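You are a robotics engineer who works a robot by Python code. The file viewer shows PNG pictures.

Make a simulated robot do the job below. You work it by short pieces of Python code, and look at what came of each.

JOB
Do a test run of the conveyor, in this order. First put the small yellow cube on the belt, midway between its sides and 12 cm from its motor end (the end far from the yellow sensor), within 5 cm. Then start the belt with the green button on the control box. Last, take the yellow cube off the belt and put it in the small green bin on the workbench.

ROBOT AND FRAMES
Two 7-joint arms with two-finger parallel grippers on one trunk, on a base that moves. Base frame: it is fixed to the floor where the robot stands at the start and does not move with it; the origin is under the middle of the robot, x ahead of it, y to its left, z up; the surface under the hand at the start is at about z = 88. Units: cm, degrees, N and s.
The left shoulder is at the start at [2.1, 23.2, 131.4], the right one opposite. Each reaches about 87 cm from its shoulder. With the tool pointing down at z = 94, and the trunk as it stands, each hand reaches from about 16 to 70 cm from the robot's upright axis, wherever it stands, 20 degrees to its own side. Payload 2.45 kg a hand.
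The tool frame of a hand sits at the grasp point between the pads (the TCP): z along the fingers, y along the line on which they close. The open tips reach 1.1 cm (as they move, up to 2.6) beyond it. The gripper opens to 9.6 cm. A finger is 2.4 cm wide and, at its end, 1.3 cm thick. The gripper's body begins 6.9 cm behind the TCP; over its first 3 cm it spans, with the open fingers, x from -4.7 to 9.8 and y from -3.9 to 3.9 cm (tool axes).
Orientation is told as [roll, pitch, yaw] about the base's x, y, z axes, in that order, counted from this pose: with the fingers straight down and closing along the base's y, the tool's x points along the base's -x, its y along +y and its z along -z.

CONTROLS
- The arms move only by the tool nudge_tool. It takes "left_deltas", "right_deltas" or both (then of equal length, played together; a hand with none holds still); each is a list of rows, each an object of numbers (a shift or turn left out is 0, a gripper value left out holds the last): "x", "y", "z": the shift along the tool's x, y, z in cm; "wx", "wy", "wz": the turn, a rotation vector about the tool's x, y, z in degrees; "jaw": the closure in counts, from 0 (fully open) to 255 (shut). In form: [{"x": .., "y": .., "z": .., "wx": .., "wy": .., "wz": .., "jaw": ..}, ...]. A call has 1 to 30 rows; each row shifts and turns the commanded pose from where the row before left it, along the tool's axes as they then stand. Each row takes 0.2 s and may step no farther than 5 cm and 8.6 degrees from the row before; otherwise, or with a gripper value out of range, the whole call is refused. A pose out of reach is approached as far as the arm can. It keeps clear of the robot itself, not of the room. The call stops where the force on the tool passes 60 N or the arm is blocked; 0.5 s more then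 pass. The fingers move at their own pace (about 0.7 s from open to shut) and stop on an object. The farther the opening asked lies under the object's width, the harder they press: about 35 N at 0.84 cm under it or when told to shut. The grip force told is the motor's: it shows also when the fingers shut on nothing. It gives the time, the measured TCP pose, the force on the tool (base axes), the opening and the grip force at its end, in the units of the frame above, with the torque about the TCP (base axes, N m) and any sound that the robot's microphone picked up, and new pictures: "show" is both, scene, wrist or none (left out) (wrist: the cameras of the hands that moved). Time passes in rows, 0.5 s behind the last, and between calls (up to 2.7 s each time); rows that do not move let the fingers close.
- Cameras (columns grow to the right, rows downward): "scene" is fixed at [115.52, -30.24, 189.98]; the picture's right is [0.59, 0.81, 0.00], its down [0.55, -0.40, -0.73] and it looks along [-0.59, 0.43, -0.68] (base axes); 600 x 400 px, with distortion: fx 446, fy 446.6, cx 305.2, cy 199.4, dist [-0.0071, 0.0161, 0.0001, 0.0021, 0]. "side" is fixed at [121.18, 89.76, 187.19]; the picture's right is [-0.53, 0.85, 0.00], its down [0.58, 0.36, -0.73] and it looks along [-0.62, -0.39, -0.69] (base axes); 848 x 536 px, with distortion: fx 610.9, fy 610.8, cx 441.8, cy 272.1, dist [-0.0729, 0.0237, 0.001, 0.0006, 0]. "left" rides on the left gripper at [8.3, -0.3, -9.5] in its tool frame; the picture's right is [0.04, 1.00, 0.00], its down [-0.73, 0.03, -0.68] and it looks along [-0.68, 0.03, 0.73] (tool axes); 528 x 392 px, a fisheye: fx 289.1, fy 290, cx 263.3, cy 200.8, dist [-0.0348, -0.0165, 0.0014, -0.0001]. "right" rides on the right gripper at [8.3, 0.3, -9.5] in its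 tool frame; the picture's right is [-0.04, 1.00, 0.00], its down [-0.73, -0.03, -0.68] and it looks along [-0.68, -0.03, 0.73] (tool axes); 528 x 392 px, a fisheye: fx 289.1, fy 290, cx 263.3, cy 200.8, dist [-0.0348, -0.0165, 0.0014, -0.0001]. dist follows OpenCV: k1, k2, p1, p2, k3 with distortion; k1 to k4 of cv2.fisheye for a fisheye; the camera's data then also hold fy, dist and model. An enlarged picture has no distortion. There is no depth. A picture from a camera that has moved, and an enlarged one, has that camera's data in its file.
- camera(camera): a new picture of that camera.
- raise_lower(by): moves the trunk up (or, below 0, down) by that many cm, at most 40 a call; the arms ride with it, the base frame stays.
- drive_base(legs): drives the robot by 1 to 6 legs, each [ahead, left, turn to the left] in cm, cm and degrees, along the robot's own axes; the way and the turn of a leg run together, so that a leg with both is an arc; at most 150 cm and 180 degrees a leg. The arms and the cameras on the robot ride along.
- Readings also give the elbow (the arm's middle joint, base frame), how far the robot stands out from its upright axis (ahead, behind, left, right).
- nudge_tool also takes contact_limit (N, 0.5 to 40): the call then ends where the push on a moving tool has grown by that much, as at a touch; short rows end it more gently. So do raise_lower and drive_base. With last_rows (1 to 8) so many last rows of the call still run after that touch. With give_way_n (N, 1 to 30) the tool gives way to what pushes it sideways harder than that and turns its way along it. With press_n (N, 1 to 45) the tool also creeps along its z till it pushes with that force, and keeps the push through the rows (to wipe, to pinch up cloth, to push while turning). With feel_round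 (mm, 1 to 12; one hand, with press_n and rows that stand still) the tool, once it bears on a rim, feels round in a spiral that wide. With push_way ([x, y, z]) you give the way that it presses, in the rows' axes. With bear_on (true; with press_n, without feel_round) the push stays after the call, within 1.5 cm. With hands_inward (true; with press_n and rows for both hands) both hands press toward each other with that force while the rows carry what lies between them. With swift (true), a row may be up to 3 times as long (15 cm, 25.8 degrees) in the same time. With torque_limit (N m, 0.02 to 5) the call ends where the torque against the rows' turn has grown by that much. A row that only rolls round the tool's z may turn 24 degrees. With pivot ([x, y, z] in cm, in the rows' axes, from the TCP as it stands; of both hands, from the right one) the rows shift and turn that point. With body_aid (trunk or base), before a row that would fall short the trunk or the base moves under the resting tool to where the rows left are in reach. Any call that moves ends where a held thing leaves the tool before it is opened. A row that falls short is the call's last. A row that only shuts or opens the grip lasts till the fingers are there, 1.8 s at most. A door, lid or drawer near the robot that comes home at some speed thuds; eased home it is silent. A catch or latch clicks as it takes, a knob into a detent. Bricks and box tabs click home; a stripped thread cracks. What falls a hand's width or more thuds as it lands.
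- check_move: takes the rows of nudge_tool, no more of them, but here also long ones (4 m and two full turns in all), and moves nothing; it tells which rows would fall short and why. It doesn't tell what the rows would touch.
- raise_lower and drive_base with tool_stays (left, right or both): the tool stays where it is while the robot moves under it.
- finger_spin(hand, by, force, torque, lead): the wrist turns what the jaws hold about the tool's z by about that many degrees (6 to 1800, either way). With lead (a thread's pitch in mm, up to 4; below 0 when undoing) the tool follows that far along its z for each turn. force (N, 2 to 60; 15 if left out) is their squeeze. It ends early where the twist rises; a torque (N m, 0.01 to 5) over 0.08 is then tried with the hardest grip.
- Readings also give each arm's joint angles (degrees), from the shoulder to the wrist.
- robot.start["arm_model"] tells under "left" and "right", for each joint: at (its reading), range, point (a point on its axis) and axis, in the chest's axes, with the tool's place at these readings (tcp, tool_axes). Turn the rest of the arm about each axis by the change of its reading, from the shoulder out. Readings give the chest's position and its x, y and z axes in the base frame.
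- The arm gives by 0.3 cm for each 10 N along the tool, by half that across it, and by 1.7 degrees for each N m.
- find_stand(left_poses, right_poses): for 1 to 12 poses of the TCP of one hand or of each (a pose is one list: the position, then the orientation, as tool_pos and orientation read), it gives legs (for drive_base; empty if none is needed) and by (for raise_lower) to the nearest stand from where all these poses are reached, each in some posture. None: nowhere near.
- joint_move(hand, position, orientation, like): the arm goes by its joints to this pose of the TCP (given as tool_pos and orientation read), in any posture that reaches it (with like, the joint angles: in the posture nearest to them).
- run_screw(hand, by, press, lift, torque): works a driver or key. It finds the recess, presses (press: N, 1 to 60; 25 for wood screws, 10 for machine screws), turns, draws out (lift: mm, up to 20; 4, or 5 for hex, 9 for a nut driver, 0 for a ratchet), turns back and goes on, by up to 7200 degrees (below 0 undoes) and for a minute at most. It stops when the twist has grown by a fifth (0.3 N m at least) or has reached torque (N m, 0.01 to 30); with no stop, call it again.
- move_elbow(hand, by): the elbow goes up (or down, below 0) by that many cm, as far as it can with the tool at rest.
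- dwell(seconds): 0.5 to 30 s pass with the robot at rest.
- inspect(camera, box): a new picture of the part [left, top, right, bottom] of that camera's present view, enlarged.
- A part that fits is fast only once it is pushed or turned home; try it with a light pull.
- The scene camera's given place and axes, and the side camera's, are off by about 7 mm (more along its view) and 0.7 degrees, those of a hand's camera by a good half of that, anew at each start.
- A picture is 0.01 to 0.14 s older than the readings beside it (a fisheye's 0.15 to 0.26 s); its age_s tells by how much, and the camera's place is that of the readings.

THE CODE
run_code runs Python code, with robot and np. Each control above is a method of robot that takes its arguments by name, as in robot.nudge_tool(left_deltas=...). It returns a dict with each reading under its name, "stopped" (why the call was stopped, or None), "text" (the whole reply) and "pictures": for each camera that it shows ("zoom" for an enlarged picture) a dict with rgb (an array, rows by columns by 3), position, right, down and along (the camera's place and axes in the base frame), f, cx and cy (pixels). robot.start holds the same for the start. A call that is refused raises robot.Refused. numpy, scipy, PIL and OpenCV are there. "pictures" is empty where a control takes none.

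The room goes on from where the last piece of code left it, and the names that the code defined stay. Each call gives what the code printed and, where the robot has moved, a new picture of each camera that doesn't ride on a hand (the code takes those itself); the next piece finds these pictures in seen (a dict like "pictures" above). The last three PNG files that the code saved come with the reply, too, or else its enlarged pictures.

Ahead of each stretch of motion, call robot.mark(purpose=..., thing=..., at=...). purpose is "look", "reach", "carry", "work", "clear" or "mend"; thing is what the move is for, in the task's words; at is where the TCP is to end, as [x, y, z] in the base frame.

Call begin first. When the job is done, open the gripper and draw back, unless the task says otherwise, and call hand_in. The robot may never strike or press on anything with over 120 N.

Request:
begin()

```text
The code runs in /workdir/runs/start0.
time_s: 0.0
left_tool_pos: [34.94, 38.35, 128.66]
left_orientation: [-0.1, 0.0, 0.1]
left_wrist_force: [0.2, -0.8, 0.2]
left_ft_torque: [0.02, 0.01, 0.04]
left_finger_gap: 9.58
left_grip_force: 0.0
left_joint angles: [-4.5, 118.4, 19.8, 116.0, 121.4, -89.2, 32.1]
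left_elbow: [6.02, 52.76, 148.19]
right_tool_pos: [40.04, -32.9, 124.49]
right_orientation: [0.0, 0.2, -0.1]
right_wrist_force: [-0.7, -0.8, -0.7]
right_ft_torque: [-0.01, -0.02, 0.01]
right_finger_gap: 9.62
right_grip_force: 0.0
right_joint angles: [105.7, 67.2, -84.0, 113.6, -76.0, 105.9, -131.3]
right_elbow: [17.36, -53.69, 135.98]
trunk travel left (down, up): [-48.1, 8.6]
robot x, y, heading: [-0.02, 0.3, -0.1]
stands out: [45.4, 27.7, 61.1, 60.7]
chest position: [0.53, -0.04, 131.26]
chest axes: [[1.0, 0.0, -0.006], [0.0, 1.0, -0.0002], [0.006, 0.0002, 1.0]]
at 0 s; pictures: scene, side
```

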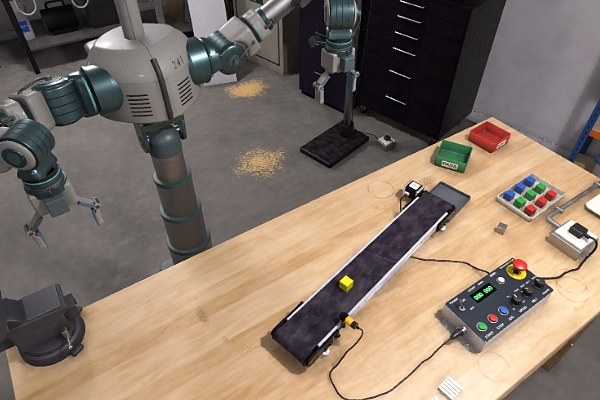

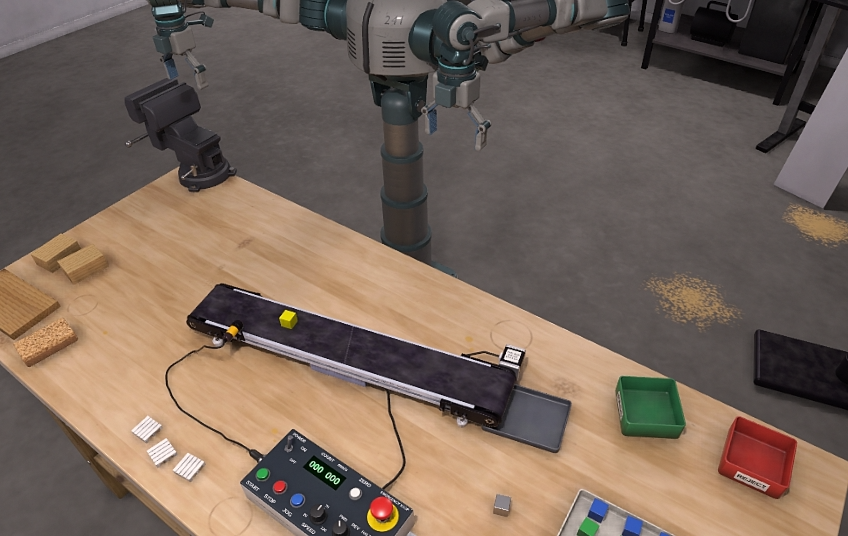

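```python
from PIL import Image
import cv2
print(robot.start.keys())
for k,v in robot.start['pictures'].items():
    print(k,{a:b for a,b in v.items() if a!='rgb'})
Z={}
def zoom(cam,box,name):
    r=robot.inspect(camera=cam,box=box)
    p=r['pictures']['zoom']; Z[name]=p
    Image.fromarray(p['rgb']).save(name+'.png')
    print(name,p['rgb'].shape,{a:b for a,b in p.items() if a!='rgb'})
    return p
zoom('side',[220,400,440,536],'s_box')
zoom('scene',[430,245,570,360],'c_box')
zoom('side',[170,260,380,400],'s_cube')
```

```text
dict_keys(['stopped', 'text', 'time_s', 'left_tool_pos', 'left_orientation', 'left_wrist_force', 'left_ft_torque', 'left_finger_gap', 'left_grip_force', 'left_joint angles', 'left_elbow', 'right_tool_pos', 'right_orientation', 'right_wrist_force', 'right_ft_torque', 'right_finger_gap', 'right_grip_force', 'right_joint angles', 'right_elbow', 'trunk travel left (down, up)', 'robot x, y, heading', 'stands out', 'chest position', 'chest axes', 'pictures', 'arm_model'])
scene {'position': array([115.52, -30.24, 189.98]), 'right': array([0.5864, 0.8101, 0.    ]), 'down': array([ 0.5528, -0.4001, -0.7309]), 'along': array([-0.5921,  0.4286, -0.6824]), 'f': 446.0, 'cx': 305.2, 'cy': 199.4, 'fy': 446.6, 'dist': array([-0.0071,  0.0161,  0.0001,  0.0021,  0.    ]), 'model': 'radial', 'age_s': 0.077}
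right {'position': array([ 31.84, -32.61, 134.03]), 'right': array([ 4.180e-02,  9.991e-01, -8.000e-04]), 'down': array([ 0.7331, -0.0302,  0.6795]), 'along': array([ 0.6789, -0.0289, -0.7337]), 'f': 289.1, 'cx': 263.3, 'cy': 200.8, 'fy': 290.0, 'dist': array([-0.0348, -0.0165,  0.0014, -0.0001]), 'model': 'fisheye', 'age_s': 0.217}
left {'position': array([ 26.59,  38.08, 138.23]), 'right': array([-4.140e-02,  9.991e-01, -1.000e-04]), 'down': array([0.7332, 0.0305, 0.6794]), 'along': array([ 0.6788,  0.0281, -0.7338]), 'f': 289.1, 'cx': 263.3, 'cy': 200.8, 'fy': 290.0, 'dist': array([-0.0348, -0.0165,  0.0014, -0.0001]), 'model': 'fisheye', 'age_s': 0.223}
side {'position': array([121.18,  89.76, 187.19]), 'right': array([-0.5304,  0.8478,  0.    ]), 'down': array([ 0.5819,  0.3641, -0.7272]), 'along': array([-0.6165, -0.3857, -0.6864]), 'f': 610.9, 'cx': 441.8, 'cy': 272.1, 'fy': 610.8, 'dist': array([-0.0729,  0.0237,  0.001 ,  0.0006,  0.    ]), 'model': 'radial', 'age_s': 0.08}
s_box (540, 848, 3) {'position': array([121.18,  89.76, 187.19]), 'right': array([-0.5304,  0.8478,  0.    ]), 'down': array([ 0.5819,  0.3641, -0.7272]), 'along': array([-0.6165, -0.3857, -0.6864]), 'f': 2304.3, 'cx': 854.9, 'cy': -480.2, 'age_s': 0.08}
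c_box (396, 600, 3) {'position': array([115.52, -30.24, 189.98]), 'right': array([0.5864, 0.8101, 0.    ]), 'down': array([ 0.5528, -0.4001, -0.7309]), 'along': array([-0.5921,  0.4286, -0.6824]), 'f': 1536.6, 'cx': -369.4, 'cy': -156.6, 'age_s': 0.077}
s_cube (540, 848, 3) {'position': array([121.18,  89.76, 187.19]), 'right': array([-0.5304,  0.8478,  0.    ]), 'down': array([ 0.5819,  0.3641, -0.7272]), 'along': array([-0.6165, -0.3857, -0.6864]), 'f': 2316.5, 'cx': 1065.4, 'cy': 47.0, 'age_s': 0.08}
at 0 s; pictures: s_box.png, c_box.png, s_cube.png
```

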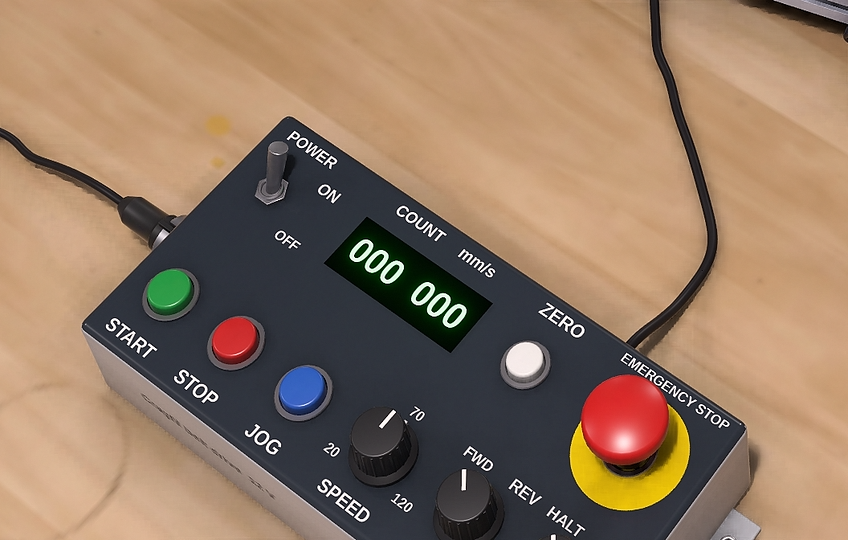

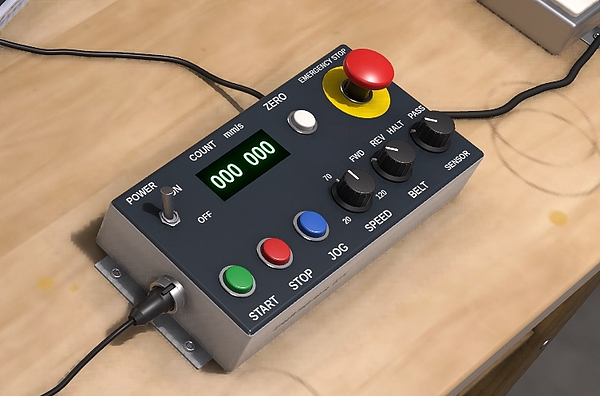

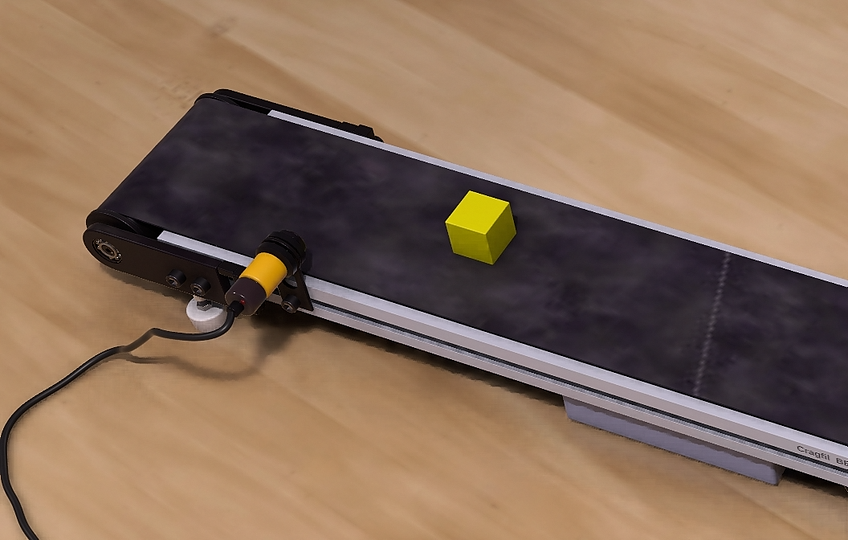

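```python
zoom('scene',[495,265,560,315],'c_knobs')
zoom('side',[420,320,600,470],'s_motor')
zoom('scene',[380,165,480,245],'c_motor')
```

```text
c_knobs (396, 600, 3) {'position': array([115.52, -30.24, 189.98]), 'right': array([0.5864, 0.8101, 0.    ]), 'down': array([ 0.5528, -0.4001, -0.7309]), 'along': array([-0.5921,  0.4286, -0.6824]), 'f': 3537.7, 'cx': -1458.6, 'cy': -518.7, 'age_s': 0.077}
s_motor (540, 848, 3) {'position': array([121.18,  89.76, 187.19]), 'right': array([-0.5304,  0.8478,  0.    ]), 'down': array([ 0.5819,  0.3641, -0.7272]), 'along': array([-0.6165, -0.3857, -0.6864]), 'f': 2167.8, 'cx': 179.2, 'cy': -170.2, 'age_s': 0.08}
c_motor (396, 600, 3) {'position': array([115.52, -30.24, 189.98]), 'right': array([0.5864, 0.8101, 0.    ]), 'down': array([ 0.5528, -0.4001, -0.7309]), 'along': array([-0.5921,  0.4286, -0.6824]), 'f': 2211.5, 'cx': -318.0, 'cy': 170.1, 'age_s': 0.077}
at 0 s; pictures: c_knobs.png, s_motor.png, c_motor.png
```

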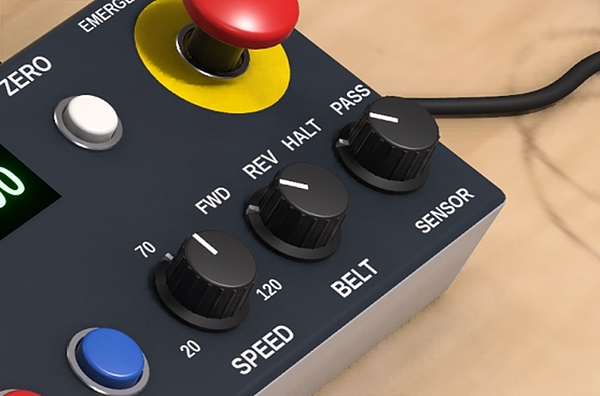

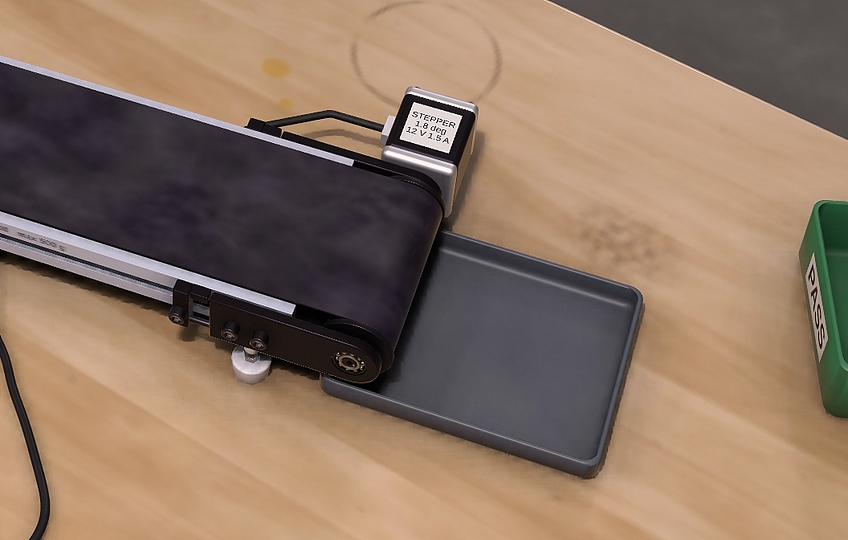

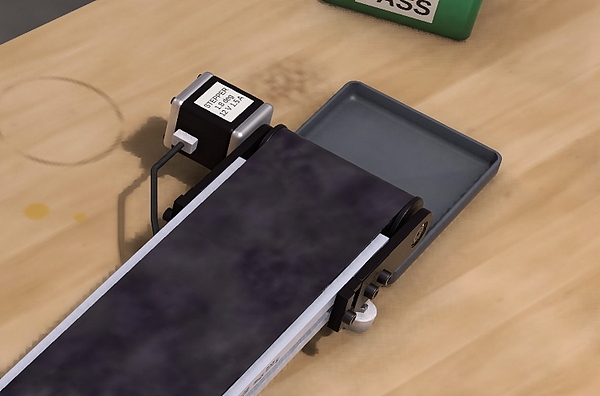

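```python
zoom('scene',[260,265,380,375],'c_cube')
zoom('side',[590,355,720,455],'s_bin')
zoom('scene',[420,115,520,185],'c_bin')
```

```text
c_cube (396, 600, 3) {'position': array([115.52, -30.24, 189.98]), 'right': array([0.5864, 0.8101, 0.    ]), 'down': array([ 0.5528, -0.4001, -0.7309]), 'along': array([-0.5921,  0.4286, -0.6824]), 'f': 1603.8, 'cx': 247.2, 'cy': -235.5, 'age_s': 0.077}
s_bin (540, 848, 3) {'position': array([121.18,  89.76, 187.19]), 'right': array([-0.5304,  0.8478,  0.    ]), 'down': array([ 0.5819,  0.3641, -0.7272]), 'along': array([-0.6165, -0.3857, -0.6864]), 'f': 3200.7, 'cx': -708.9, 'cy': -436.5, 'age_s': 0.08}
c_bin (396, 600, 3) {'position': array([115.52, -30.24, 189.98]), 'right': array([0.5864, 0.8101, 0.    ]), 'down': array([ 0.5528, -0.4001, -0.7309]), 'along': array([-0.5921,  0.4286, -0.6824]), 'f': 2526.4, 'cx': -631.8, 'cy': 476.9, 'age_s': 0.077}
at 0 s; pictures: c_cube.png, s_bin.png, c_bin.png
```

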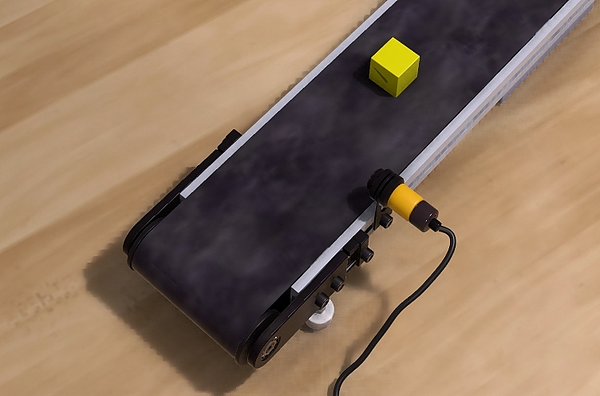

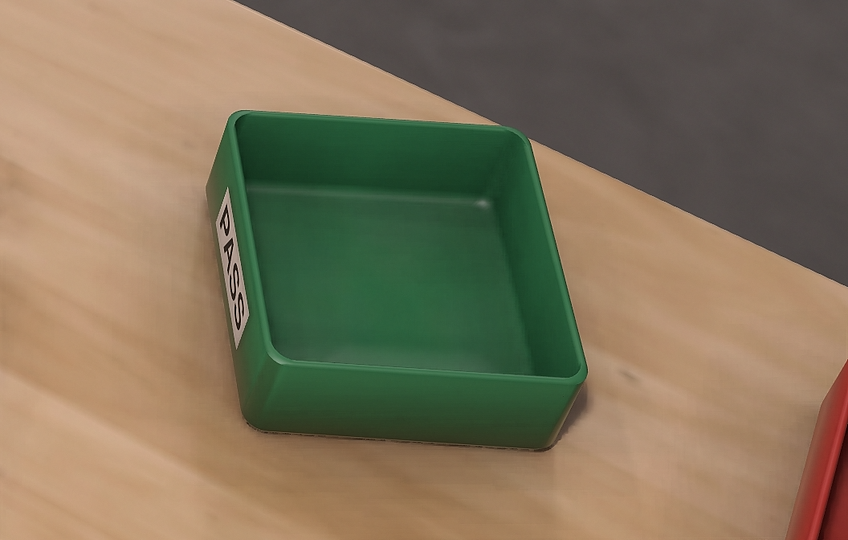

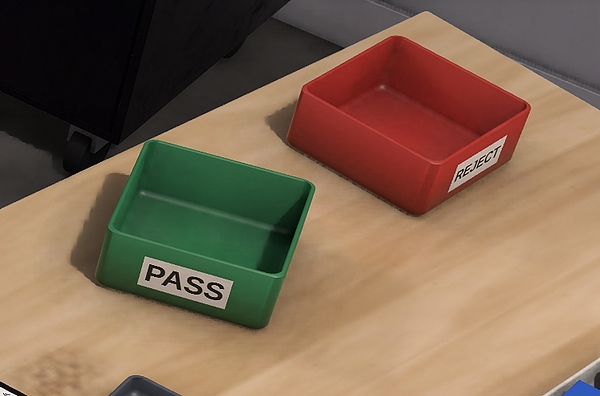

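```python
for c in ['left','right']:
    p=robot.camera(camera=c)['pictures'][c]; Z[c+'0']=p
    Image.fromarray(p['rgb']).resize((1056,784)).save(c+'0.png')
print(robot.start['arm_model'])
```

```text
{'left': {'at': [-4.53, 118.44, 19.76, 116.03, 121.43, -89.21, 32.12], 'range': [[-66.0, 170.0], [-23.0, 147.0], [-147.0, 147.0], [2.0, 144.0], [-164.0, 164.0], [-115.0, 115.0], [-172.0, 172.0]], 'point': [[1.66, 16.11, 0.13], [1.66, 23.21, 0.13], [2.03, 32.26, 5.02], [5.83, 52.9, 17.11], [15.81, 49.71, 18.64], [34.07, 38.28, 18.5], [34.11, 38.28, 13.0]], 'axis': [[0.0, -1.0, -0.0002], [0.9971, 0.0, -0.0764], [-0.0364, -0.8793, -0.475], [0.2739, 0.4483, -0.8509], [-0.8476, 0.5306, 0.0067], [-0.5306, -0.8476, -0.0045], [-0.0084, -0.0001, 1.0]], 'slides': [False, False, False, False, False, False, False], 'tcp': [34.24, 38.28, -2.16], 'tool_axes': [[-1.0, -0.0012, -0.0084], [-0.0012, 1.0, 0.0001], [0.0084, 0.0001, -1.0]]}, 'right': {'at': [105.66, 67.24, -84.01, 113.59, -76.05, 105.88, -131.29], 'range': [[-66.0, 170.0], [-23.0, 147.0], [-147.0, 147.0], [2.0, 144.0], [-164.0, 164.0], [-115.0, 115.0], [-172.0, 172.0]], 'point': [[1.66, -16.17, 0.12], [1.66, -23.27, 0.12], [5.49, -32.76, 1.2], [17.03, -53.74, 4.8], [25.53, -48.53, 8.35], [39.18, -32.99, 14.36], [39.23, -32.98, 8.86]], 'axis': [[0.0, -1.0, -0.0002], [0.2725, 0.0002, -0.9622], [0.3723, -0.9221, 0.1052], [-0.3636, -0.0406, 0.9307], [0.6337, 0.7215, 0.279], [-0.7504, 0.661, -0.0053], [0.0077, 0.0008, -1.0]], 'slides': [False, False, False, False, False, False, False], 'tcp': [39.34, -32.97, -6.3], 'tool_axes': [[-1.0, 0.0016, -0.0077], [0.0016, 1.0, 0.0008], [0.0077, 0.0008, -1.0]]}}
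at 0 s; pictures: left0.png, right0.png
```

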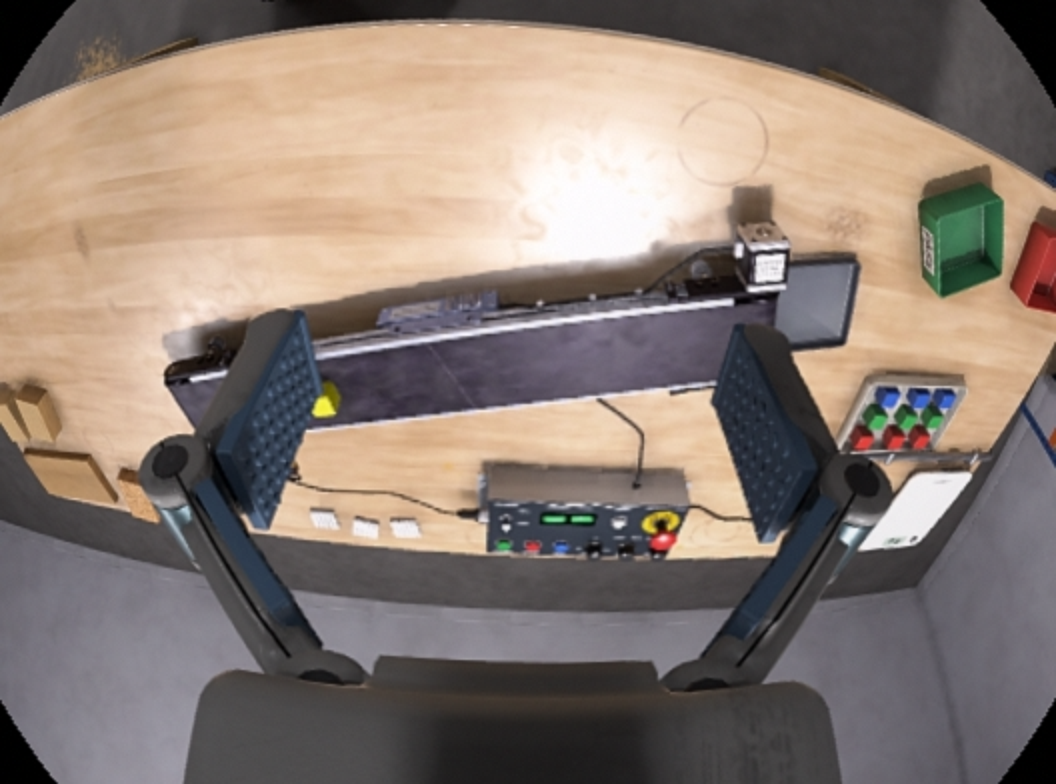

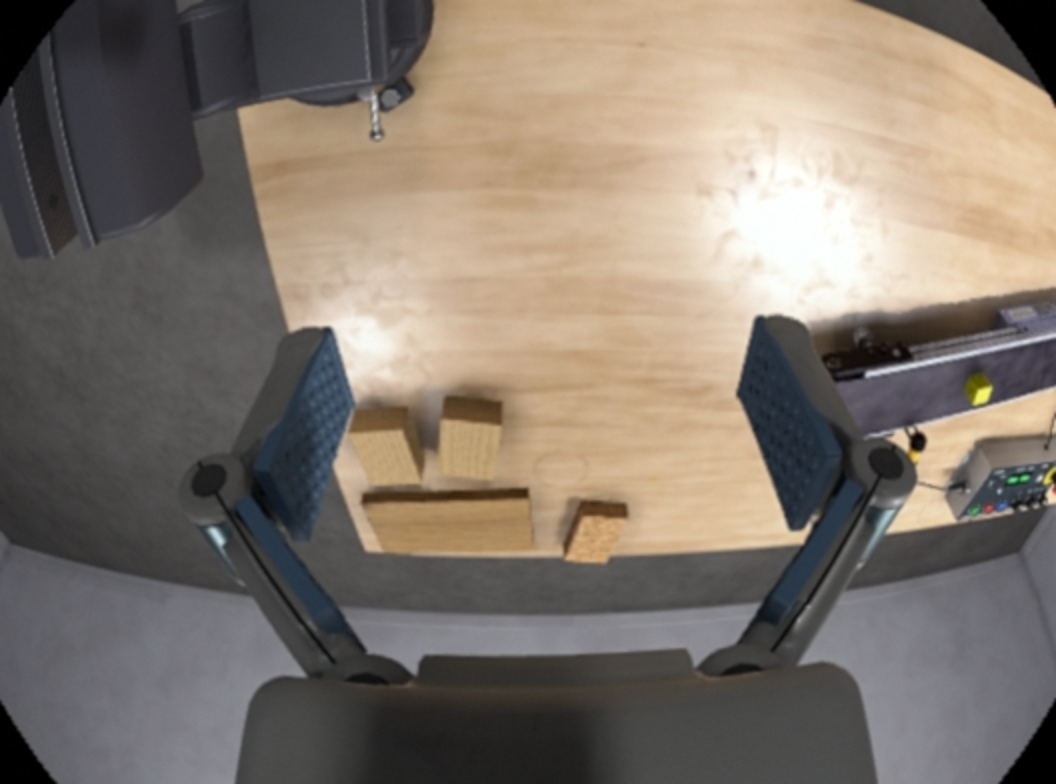

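```python
def ray(p,u,v):
    if 'model' in p and p.get('model') is not None:
        K=np.array([[p['f'],0,p['cx']],[0,p.get('fy',p['f']),p['cy']],[0,0,1]])
        pt=np.array([[[u,v]]],float)
        if p['model']=='fisheye': x,y=cv2.fisheye.undistortPoints(pt,K,np.array(p['dist']))[0,0]
        else: x,y=cv2.undistortPoints(pt,K,np.array(p['dist']))[0,0]
    else:
        x=(u-p['cx'])/p['f']; y=(v-p['cy'])/p['f']
    d=np.array(p['right'])*x+np.array(p['down'])*y+np.array(p['along'])
    return np.array(p['position'],float),d/np.linalg.norm(d)
def tri(*obs):
    A=np.zeros((3,3));b=np.zeros(3);R=[]
    for p,u,v in obs:
        o,d=ray(p,u,v);M=np.eye(3)-np.outer(d,d);A+=M;b+=M@o;R.append((o,M))
    X=np.linalg.solve(A,b)
    return X.round(2),[round(float(np.linalg.norm(M@(X-o))),2) for o,M in R]
def onz(p,u,v,z):
    o,d=ray(p,u,v);return (o+d*(z-o[2])/d[2]).round(2)
def proj(p,X):
    X=np.atleast_2d(np.array(X,float))-p['position']
    c=np.stack([X@p['right'],X@p['down'],X@p['along']],1)
    K=np.array([[p['f'],0,p['cx']],[0,p.get('fy',p['f']),p['cy']],[0,0,1]])
    if p.get('model')=='fisheye': return cv2.fisheye.projectPoints(c[None],np.zeros(3),np.zeros(3),K,np.array(p['dist']))[0][0]
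    if p.get('model'): return cv2.projectPoints(c,np.zeros(3),np.zeros(3),K,np.array(p['dist']))[0][:,0]
    return np.stack([c[:,0]/c[:,2]*p['f']+p['cx'],c[:,1]/c[:,2]*p['f']+p['cy']],1)
print('cube top',tri((Z['s_cube'],478,212),(Z['c_cube'],395,57.5)))
print('green',tri((Z['s_box'],169,289),(Z['c_box'],238,277)))
print('red',tri((Z['s_box'],234,338),(Z['c_box'],276,249)))
print('blue',tri((Z['s_box'],302,386),(Z['c_box'],312,222)))
print('white',tri((Z['s_box'],525,358),(Z['c_box'],303,119)))
print('estop',tri((Z['s_box'],625,415),(Z['c_box'],369,66)))
print('toggle',tri((Z['s_box'],278,148),(Z['c_box'],167,191)))
for a,b in [((234,111),(108,228)),((526,128),(148,140)),((586,379),(314,183)),((272,361),(282,279))]:
    print('bin',tri((Z['s_bin'],*a),(Z['c_bin'],*b)))
print('rail far sensor end',tri((Z['s_cube'],270,112),(Z['c_cube'],183,196)))
print('rail near sensor end',tri((Z['s_cube'],160,234),(Z['c_cube'],295,290)))
print('rail far motor end',tri((Z['s_motor'],353,163),(Z['c_motor'],243,159)))
print('rail near motor end',tri((Z['s_motor'],295,310),(Z['c_motor'],384,236)))
zoom('side',[258,297,318,342],'s_cube2')
zoom('scene',[321,266,371,302],'c_cube2')
zoom('right',[440,160,527,245],'r_cube')
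```

```text
cube top (array([66.21, 18.87, 96.44]), [0.7, 0.7])
green (array([94.14, 38.08, 94.33]), [0.6, 0.6])
red (array([94.31, 42.06, 94.37]), [0.61, 0.61])
blue (array([94.42, 45.99, 94.41]), [0.59, 0.59])
white (array([88.41, 53.15, 94.39]), [0.64, 0.64])
estop (array([89.07, 59.12, 97.04]), [0.67, 0.67])
toggle (array([87.09, 38.34, 96.12]), [0.59, 0.59])
bin (array([41.36, 81.16, 92.82]), [1.13, 1.13])
bin (array([36.4 , 90.45, 92.76]), [1.12, 1.12])
bin (array([45.95, 95.25, 92.96]), [1.12, 1.12])
bin (array([51.  , 85.95, 92.88]), [1.02, 1.02])
rail far sensor end (array([65.09,  1.26, 93.63]), [0.65, 0.65])
rail near sensor end (array([75.06,  3.25, 93.67]), [0.59, 0.59])
rail far motor end (array([53.61, 59.09, 94.1 ]), [0.93, 0.93])
rail near motor end (array([63.45, 61.11, 94.04]), [0.87, 0.87])
s_cube2 (540, 848, 3) {'position': array([121.18,  89.76, 187.19]), 'right': array([-0.5304,  0.8478,  0.    ]), 'down': array([ 0.5819,  0.3641, -0.7272]), 'along': array([-0.6165, -0.3857, -0.6864]), 'f': 7263.6, 'cx': 2263.5, 'cy': -297.1, 'age_s': 0.08}
c_cube2 (396, 600, 3) {'position': array([115.52, -30.24, 189.98]), 'right': array([0.5864, 0.8101, 0.    ]), 'down': array([ 0.5528, -0.4001, -0.7309]), 'along': array([-0.5921,  0.4286, -0.6824]), 'f': 4909.5, 'cx': -148.3, 'cy': -732.4, 'age_s': 0.077}
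r_cube (528, 528, 3) {'position': array([ 31.84, -32.61, 134.03]), 'right': array([ 4.180e-02,  9.991e-01, -8.000e-04]), 'down': array([ 0.7331, -0.0302,  0.6795]), 'along': array([ 0.6789, -0.0289, -0.7337]), 'f': 730.9, 'cx': -523.1, 'cy': 256.7, 'age_s': 0.217}
at 0 s; pictures: s_cube2.png, c_cube2.png, r_cube.png
```

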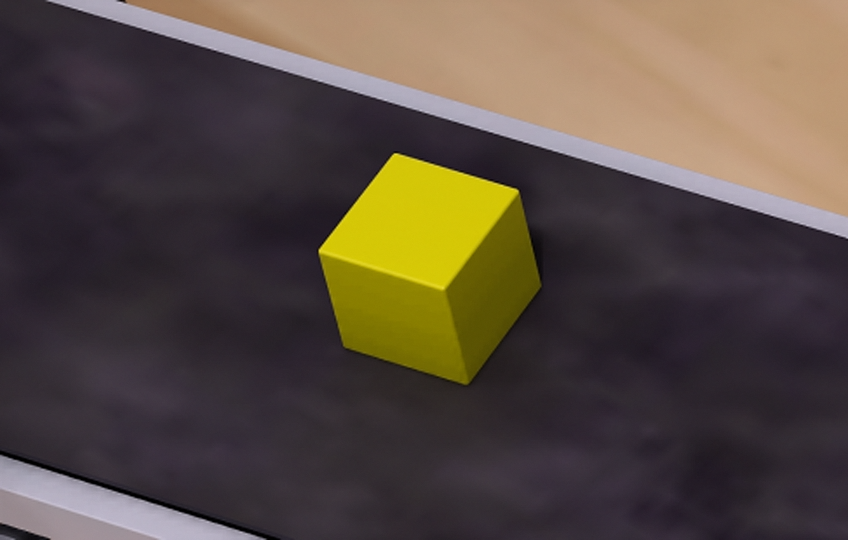

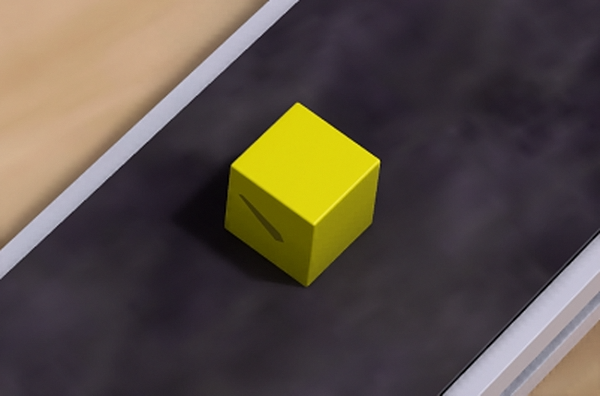

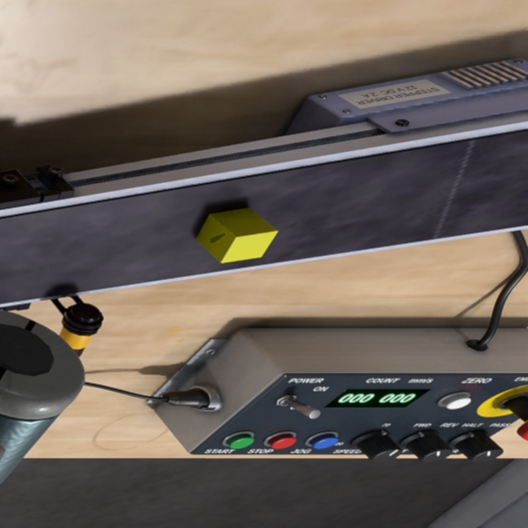

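```python
zoom('left',[232,215,352,295],'l_box')
zoom('left',[440,80,520,160],'l_bin')
zoom('left',[320,95,440,205],'l_motor')
```

```text
l_box (528, 528, 3) {'position': array([ 26.59,  38.08, 138.23]), 'right': array([-4.140e-02,  9.991e-01, -1.000e-04]), 'down': array([0.7332, 0.0305, 0.6794]), 'along': array([ 0.6788,  0.0281, -0.7338]), 'f': 1185.6, 'cx': 134.2, 'cy': 26.2, 'age_s': 0.223}
l_bin (528, 528, 3) {'position': array([ 26.59,  38.08, 138.23]), 'right': array([-4.140e-02,  9.991e-01, -1.000e-04]), 'down': array([0.7332, 0.0305, 0.6794]), 'along': array([ 0.6788,  0.0281, -0.7338]), 'f': 650.1, 'cx': -469.8, 'cy': 551.9, 'age_s': 0.223}
l_motor (528, 528, 3) {'position': array([ 26.59,  38.08, 138.23]), 'right': array([-4.140e-02,  9.991e-01, -1.000e-04]), 'down': array([0.7332, 0.0305, 0.6794]), 'along': array([ 0.6788,  0.0281, -0.7338]), 'f': 930.9, 'cx': -185.4, 'cy': 468.7, 'age_s': 0.223}
at 0 s; pictures: l_box.png, l_bin.png, l_motor.png
```

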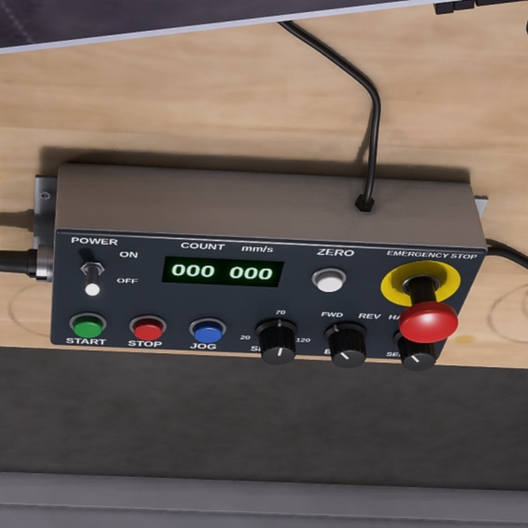

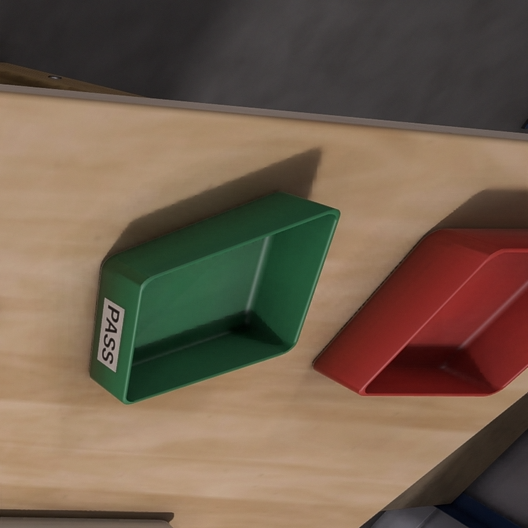

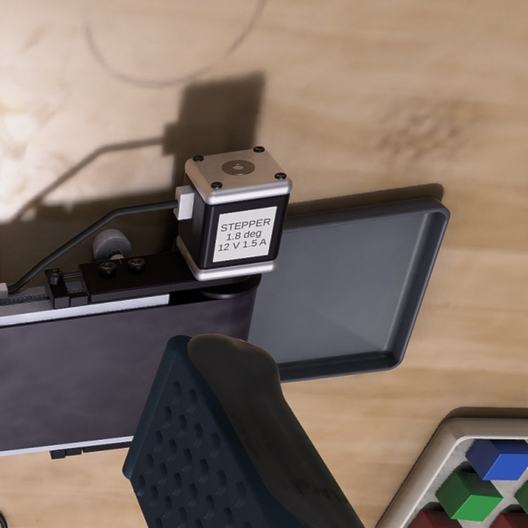

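```python
S=robot.start['pictures']
for uv in [(240,178),(450,275),(700,391),(847,460)]: print('edge side',onz(S['side'],*uv,88))
for uv in [(90,304),(250,226),(440,136)]: print('edge scene',onz(S['scene'],*uv,88))
poses=[[66.2,18.9,95.5,0,0,11],[59.8,53,95.5,0,0,11],[94,38,96,0,0,0],[68,9,95.5,0,0,11],[43.7,88.2,92,0,0,26]]
print(robot.find_stand(left_poses=poses)['text'])
poses[2]=[94,38,96,0,-30,0]
print(robot.find_stand(left_poses=poses)['text'])
zoom('side',[330,150,520,300],'s_base')
zoom('scene',[120,170,280,290],'c_base')
zoom('left',[130,165,200,235],'l_cube')
```

```text
edge side [ 29.44 -35.79  88.  ]
edge side [31.91 36.19 88.  ]
edge side [34.04 95.67 88.  ]
edge side [ 35.18 123.36  88.  ]
edge scene [ 26.4  -37.14  88.  ]
edge scene [26.77 12.52 88.  ]
edge scene [28.55 98.38 88.  ]
legs: None
by: None
legs: [[7.5, 45.0, 0.0], [0.0, 0.0, -90.0]]
by: -10.0
s_base (540, 848, 3) {'position': array([121.18,  89.76, 187.19]), 'right': array([-0.5304,  0.8478,  0.    ]), 'down': array([ 0.5819,  0.3641, -0.7272]), 'along': array([-0.6165, -0.3857, -0.6864]), 'f': 2185.4, 'cx': 484.6, 'cy': 439.5, 'age_s': 0.08}
c_base (396, 600, 3) {'position': array([115.52, -30.24, 189.98]), 'right': array([0.5864, 0.8101, 0.    ]), 'down': array([ 0.5528, -0.4001, -0.7309]), 'along': array([-0.5921,  0.4286, -0.6824]), 'f': 1468.9, 'cx': 647.5, 'cy': 96.8, 'age_s': 0.077}
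l_cube (528, 528, 3) {'position': array([ 26.59,  38.08, 138.23]), 'right': array([-4.140e-02,  9.991e-01, -1.000e-04]), 'down': array([0.7332, 0.0305, 0.6794]), 'along': array([ 0.6788,  0.0281, -0.7338]), 'f': 1874.3, 'cx': 945.6, 'cy': 269.5, 'age_s': 0.223}
at 0 s; pictures: scene, side, s_base.png, c_base.png, l_cube.png
```

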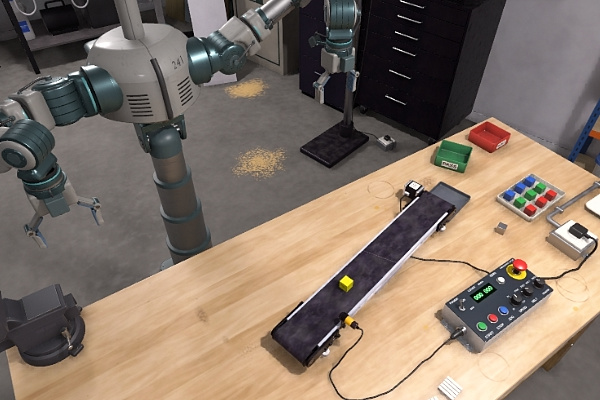

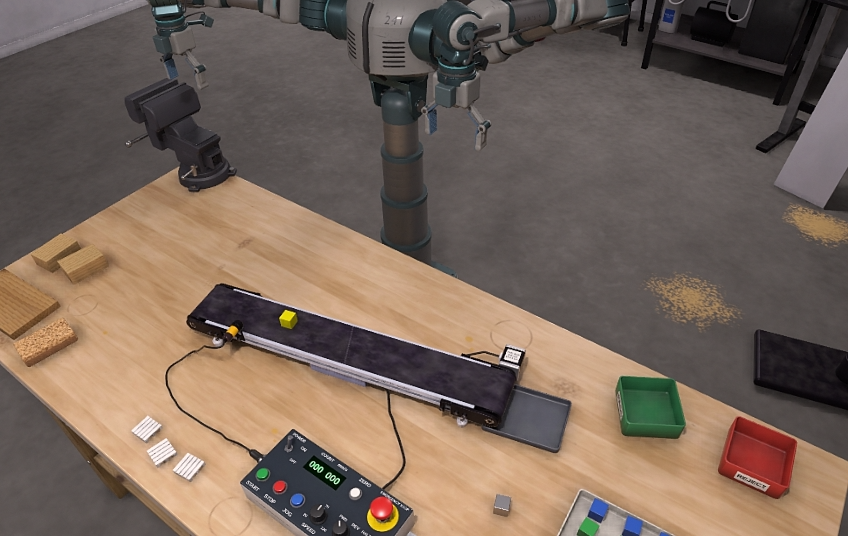

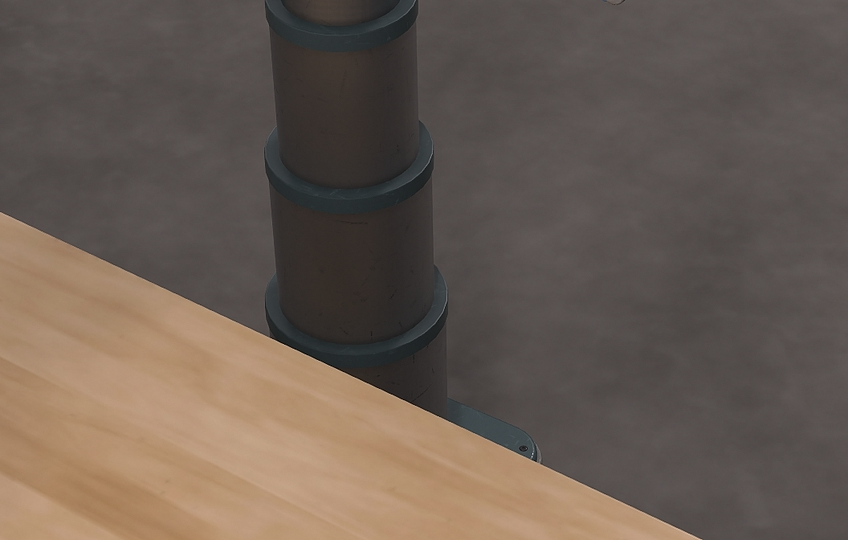

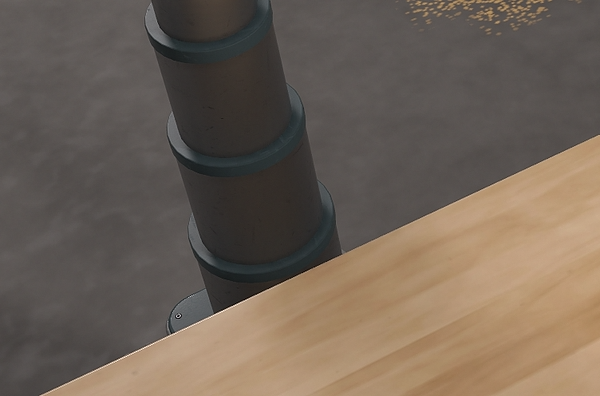

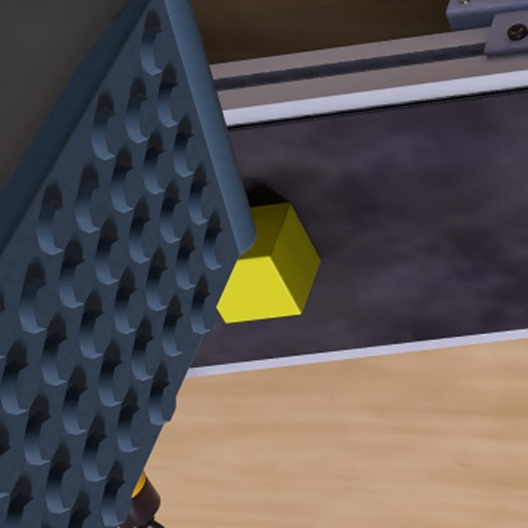

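```python
from scipy.optimize import least_squares
from scipy.spatial.transform import Rotation as Rot
camof=lambda n:{'s':'side','c':'scene','l':'left','r':'right'}[n[0]]
OBS={
'green':[('s_box',169,289),('c_box',238,277),('l_box',87,328),('r_cube',241,442)],
'red':[('s_box',234,338),('c_box',276,249),('l_box',147.5,331),('r_cube',283,442)],
'blue':[('s_box',302,386),('c_box',312,222),('l_box',208,333),('r_cube',325,442)],
'white':[('s_box',525,358),('c_box',303,119),('l_box',329.5,283),('r_cube',457,402)],
'toggle':[('s_box',278,148),('c_box',167,191),('l_box',92.5,289.5),('r_cube',314,414)],
'bin0':[('s_bin',234,113),('c_bin',110,228),('l_bin',143,280)],
'bin1':[('s_bin',524,130),('c_bin',148,141),('l_bin',337,211)],
'bin2':[('s_bin',584,379),('c_bin',313,184),('l_bin',293,349)],
'bin3':[('s_bin',274,360),('c_bin',282,278),('l_bin',128,402)],
'rfs':[('s_cube',270,112),('c_cube',183,196)],
'rns':[('s_cube',160,234),('c_cube',295,290)],
'rfm':[('s_motor',353,163),('c_motor',243,159),('l_motor',169,299)],
'rnm':[('s_motor',295,310),('c_motor',384,236)],
'k--':[('s_cube2',394,153),('c_cube2',231,164),('r_cube',235,235)],
'k-+':[('s_cube2',519,189),('c_cube2',298,102),('r_cube',278,231),('l_cube',272,256)],
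'k++':[('s_cube2',445,290),('c_cube2',381,160),('r_cube',262,257),('l_cube',301,315)],
'k+-':[('s_cube2',318,251),('c_cube2',314,225),('r_cube',219,263),('l_cube',226,323)],
'kb+-':[('s_cube2',344,347),('c_cube2',307,287)],
'kb-+':[('s_cube2',541,286),('l_cube',290,202),('r_cube',248,208)],
'kb++':[('s_cube2',468,385),('c_cube2',373,222),('l_cube',320,260)],
'kb--':[('c_cube2',225,226),('r_cube',208,213)],
'disp0':[('s_box',367,217),('c_box',196,174),('l_box',163,256)],
'disp1':[('s_box',492,304),('c_box',263,129),('l_box',282,261)],
'disp2':[('s_box',452,352),('c_box',290,153),('l_box',277,287)],
'disp3':[('s_box',325,263),('c_box',223,200),('l_box',161,282)],
'lab0':[('s_motor',413,102),('c_motor',195,102),('l_motor',220,213)],
'lab1':[('s_motor',461,115),('c_motor',220,82),('l_motor',277,206)],
'lab2':[('s_motor',449,153),('c_motor',254,99),('l_motor',268,254)],
'lab3':[('s_motor',401,139),('c_motor',229,121),('l_motor',212,262)],
}
cams=['scene','side','left','right']
def corr(p,c):
    A=np.stack([p['right'],p['down'],p['along']],1)
    A2=A@Rot.from_rotvec(np.radians(c[3:])).as_matrix()
    q=dict(p);q['position']=np.array(p['position'])+A@c[:3];q['right'],q['down'],q['along']=A2.T
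    return q
def BA():
    global C,P
    names=list(OBS)
    X0=np.array([tri(*[(Z[n],u,v) for n,u,v in OBS[k]])[0] for k in names])
    def res(x):
        c=dict(zip(cams,x[:24].reshape(4,6)));X=x[24:].reshape(-1,3);r=[]
        PP={n:corr(Z[n],c[camof(n)]) for n in set(o[0] for k in names for o in OBS[k])}
        for k,Xk in zip(names,X):
            for n,u,v in OBS[k]:
                r+=list((proj(PP[n],Xk)[0]-[u,v])/1.5)
        for k in cams:
            s=np.array([.5,.5,.9,.5,.5,.5]) if k in('scene','side') else np.array([.3,.3,.4,.3,.3,.3])
            r+=list(c[k]/s)
        return np.array(r)
    s=least_squares(res,np.r_[np.zeros(24),X0.ravel()],loss='soft_l1')
    C=dict(zip(cams,s.x[:24].reshape(4,6)));P=dict(zip(names,s.x[24:].reshape(-1,3)))
    print('rms',np.sqrt(np.mean(s.fun**2)))
    for k in C:print(k,C[k].round(2))
    for k in P:print(k,P[k].round(2))
BA()
def cz(n): return corr(Z[n],C[camof(n)])
```

```text
rms 0.5027039669407607
scene [-0.14  0.1   0.11 -0.52  0.19 -0.15]
side [ 0.03 -0.37 -0.64  0.23 -0.15 -0.27]
left [ 0.02  0.06  0.21  0.02 -0.16 -0.06]
right [ 0.03 -0.09 -0.02  0.39  0.01 -0.19]
green [94.53 37.6  94.3 ]
red [94.69 41.6  94.3 ]
blue [94.76 45.56 94.31]
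white [88.73 52.73 94.29]
toggle [87.46 37.86 96.14]
bin0 [41.68 80.76 92.61]
bin1 [36.82 89.97 92.66]
bin2 [46.05 94.89 92.62]
bin3 [50.99 85.67 92.57]
rfs [65.75  0.77 94.03]
rns [75.66  2.76 94.04]
rfm [53.93 58.61 94.05]
rnm [63.72 60.65 93.89]
k-- [65.83 16.89 96.75]
k-+ [65.35 19.31 96.76]
k++ [67.75 19.81 96.76]
k+- [68.24 17.38 96.74]
kb+- [68.23 17.39 94.31]
kb-+ [65.35 19.27 94.29]
kb++ [67.74 19.79 94.32]
kb-- [65.79 16.93 94.27]
disp0 [87.08 42.32 93.82]
disp1 [87.35 49.74 93.77]
disp2 [90.01 49.69 93.8 ]
disp3 [89.77 42.24 93.81]
lab0 [48.61 59.53 94.42]
lab1 [48.1  62.25 94.47]
lab2 [50.76 62.82 94.47]
lab3 [51.31 60.07 94.44]
at 0 s; pictures: none, as the robot has not moved
```

```python
ms=(P['rfs']+P['rns'])/2; mm=(P['rfm']+P['rnm'])/2
ax=mm-ms;ax[2]=0;ax/=np.linalg.norm(ax);lat=np.array([ax[1],-ax[0],0])
print(ms,mm,ax,np.degrees(np.arctan2(-ax[0],ax[1])))
def bc(X): return np.round([(X-mm)@ax,(X-mm)@lat,X[2]],2)
X=tri((cz('s_motor'),349,362),(cz('c_motor'),420,233));print('bearing motor',X,bc(X[0]))
X=tri((cz('s_cube'),108,250),(cz('c_cube'),270,349));print('bearing sensor',X,bc(X[0]))
X=tri((cz('s_cube'),264,272),(cz('c_cube'),404,200));print('sensor',X,bc(X[0]))
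X=tri((cz('s_cube'),286,247),(cz('c_cube'),381,183));print('sensor head',X,bc(X[0]))
cube=np.mean([P[k] for k in P if k[0]=='k'],0);print(cube,bc(cube))
sc=corr(S['scene'],C['scene']);sd=corr(S['side'],C['side'])
for z in (87.5,88,88.5):
  print(z,[onz(sd,*uv,z) for uv in [(240,178),(450,275),(700,391)]],[onz(sc,*uv,z) for uv in [(90,304),(250,226),(440,136)]])
print('base corner', onz(cz('s_base'),523,448,25),onz(cz('c_base'),178,316,25),onz(cz('s_base'),523,448,30),onz(cz('c_base'),178,316,30))
for pitch in (0,-15,-30,-45):
    print(pitch,robot.find_stand(left_poses=[[94,37.6,96.5,0,pitch,0]])['text'].replace('\n',' '),'| R',robot.find_stand(right_poses=[[94,37.6,96.5,0,pitch,0]])['text'].replace('\n',' '))
for x in (72,76,80,84,88):
    print(x,robot.find_stand(left_poses=[[x,43,96.5,0,0,0]],right_poses=[[x,-3,96.5,0,0,0]])['text'].replace('\n',' '))
```

```text
[70.70705684  1.76401965 94.03292675] [58.82540468 59.62650192 93.96920682] [-0.20114599  0.97956127  0.        ] 11.603981457104018
bearing motor (array([64.05, 64.09, 92.41]), [0.01, 0.01]) [ 3.32  6.02 92.41]
bearing sensor (array([77.21, -0.37, 92.28]), [0.05, 0.05]) [-62.47   5.94  92.28]
sensor (array([75.76, 11.62, 96.42]), [0.01, 0.01]) [-50.43   6.93  96.42]
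sensor head (array([73.86, 11.23, 96.35]), [0.01, 0.01]) [-50.43   4.99  96.35]
[66.78390467 18.34589569 95.52399894] [-42.04  -0.51  95.52]
87.5 [array([ 28.28, -38.33,  87.5 ]), array([30.47, 34.91, 87.5 ]), array([32.35, 95.38, 87.5 ])] [array([ 27.73, -37.36,  87.5 ]), array([28.2 , 12.02, 87.5 ]), array([30.14, 97.21, 87.5 ])]
88 [array([ 28.74, -37.69,  88.  ]), array([30.92, 35.18, 88.  ]), array([32.8 , 95.35, 88.  ])] [array([ 28.16, -37.32,  88.  ]), array([28.63, 11.82, 88.  ]), array([30.56, 96.58, 88.  ])]
88.5 [array([ 29.2 , -37.05,  88.5 ]), array([31.37, 35.46, 88.5 ]), array([33.24, 95.33, 88.5 ])] [array([ 28.59, -37.29,  88.5 ]), array([29.06, 11.61, 88.5 ]), array([30.98, 95.96, 88.5 ])]
base corner [-26.89   1.36  25.  ] [-26.85  -7.88  25.  ] [-22.34   4.08  30.  ] [-22.54  -8.56  30.  ]
0 legs: None by: None | R legs: None by: None
-15 legs: [[7.5, 37.5, 0.0], [0.0, 0.0, -90.0]] by: -10.0 | R legs: [[7.5, 30.0, 0.0], [0.0, 0.0, 90.0]] by: -10.0
-30 legs: [[7.5, 37.5, 0.0], [0.0, 0.0, -90.0]] by: -10.0 | R legs: [[7.5, 30.0, 0.0], [0.0, 0.0, 90.0]] by: -10.0
-45 legs: [[7.5, 22.5, 0.0], [0.0, 0.0, -90.0]] by: -10.0 | R legs: [[7.5, 15.0, 0.0], [0.0, 0.0, 90.0]] by: -20.0
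72 legs: [[7.5, 15.0, 0.0]] by: -30.0
76 legs: None by: None
80 legs: None by: None
84 legs: None by: None
88 legs: None by: None
at 0 s; pictures: scene, side
```

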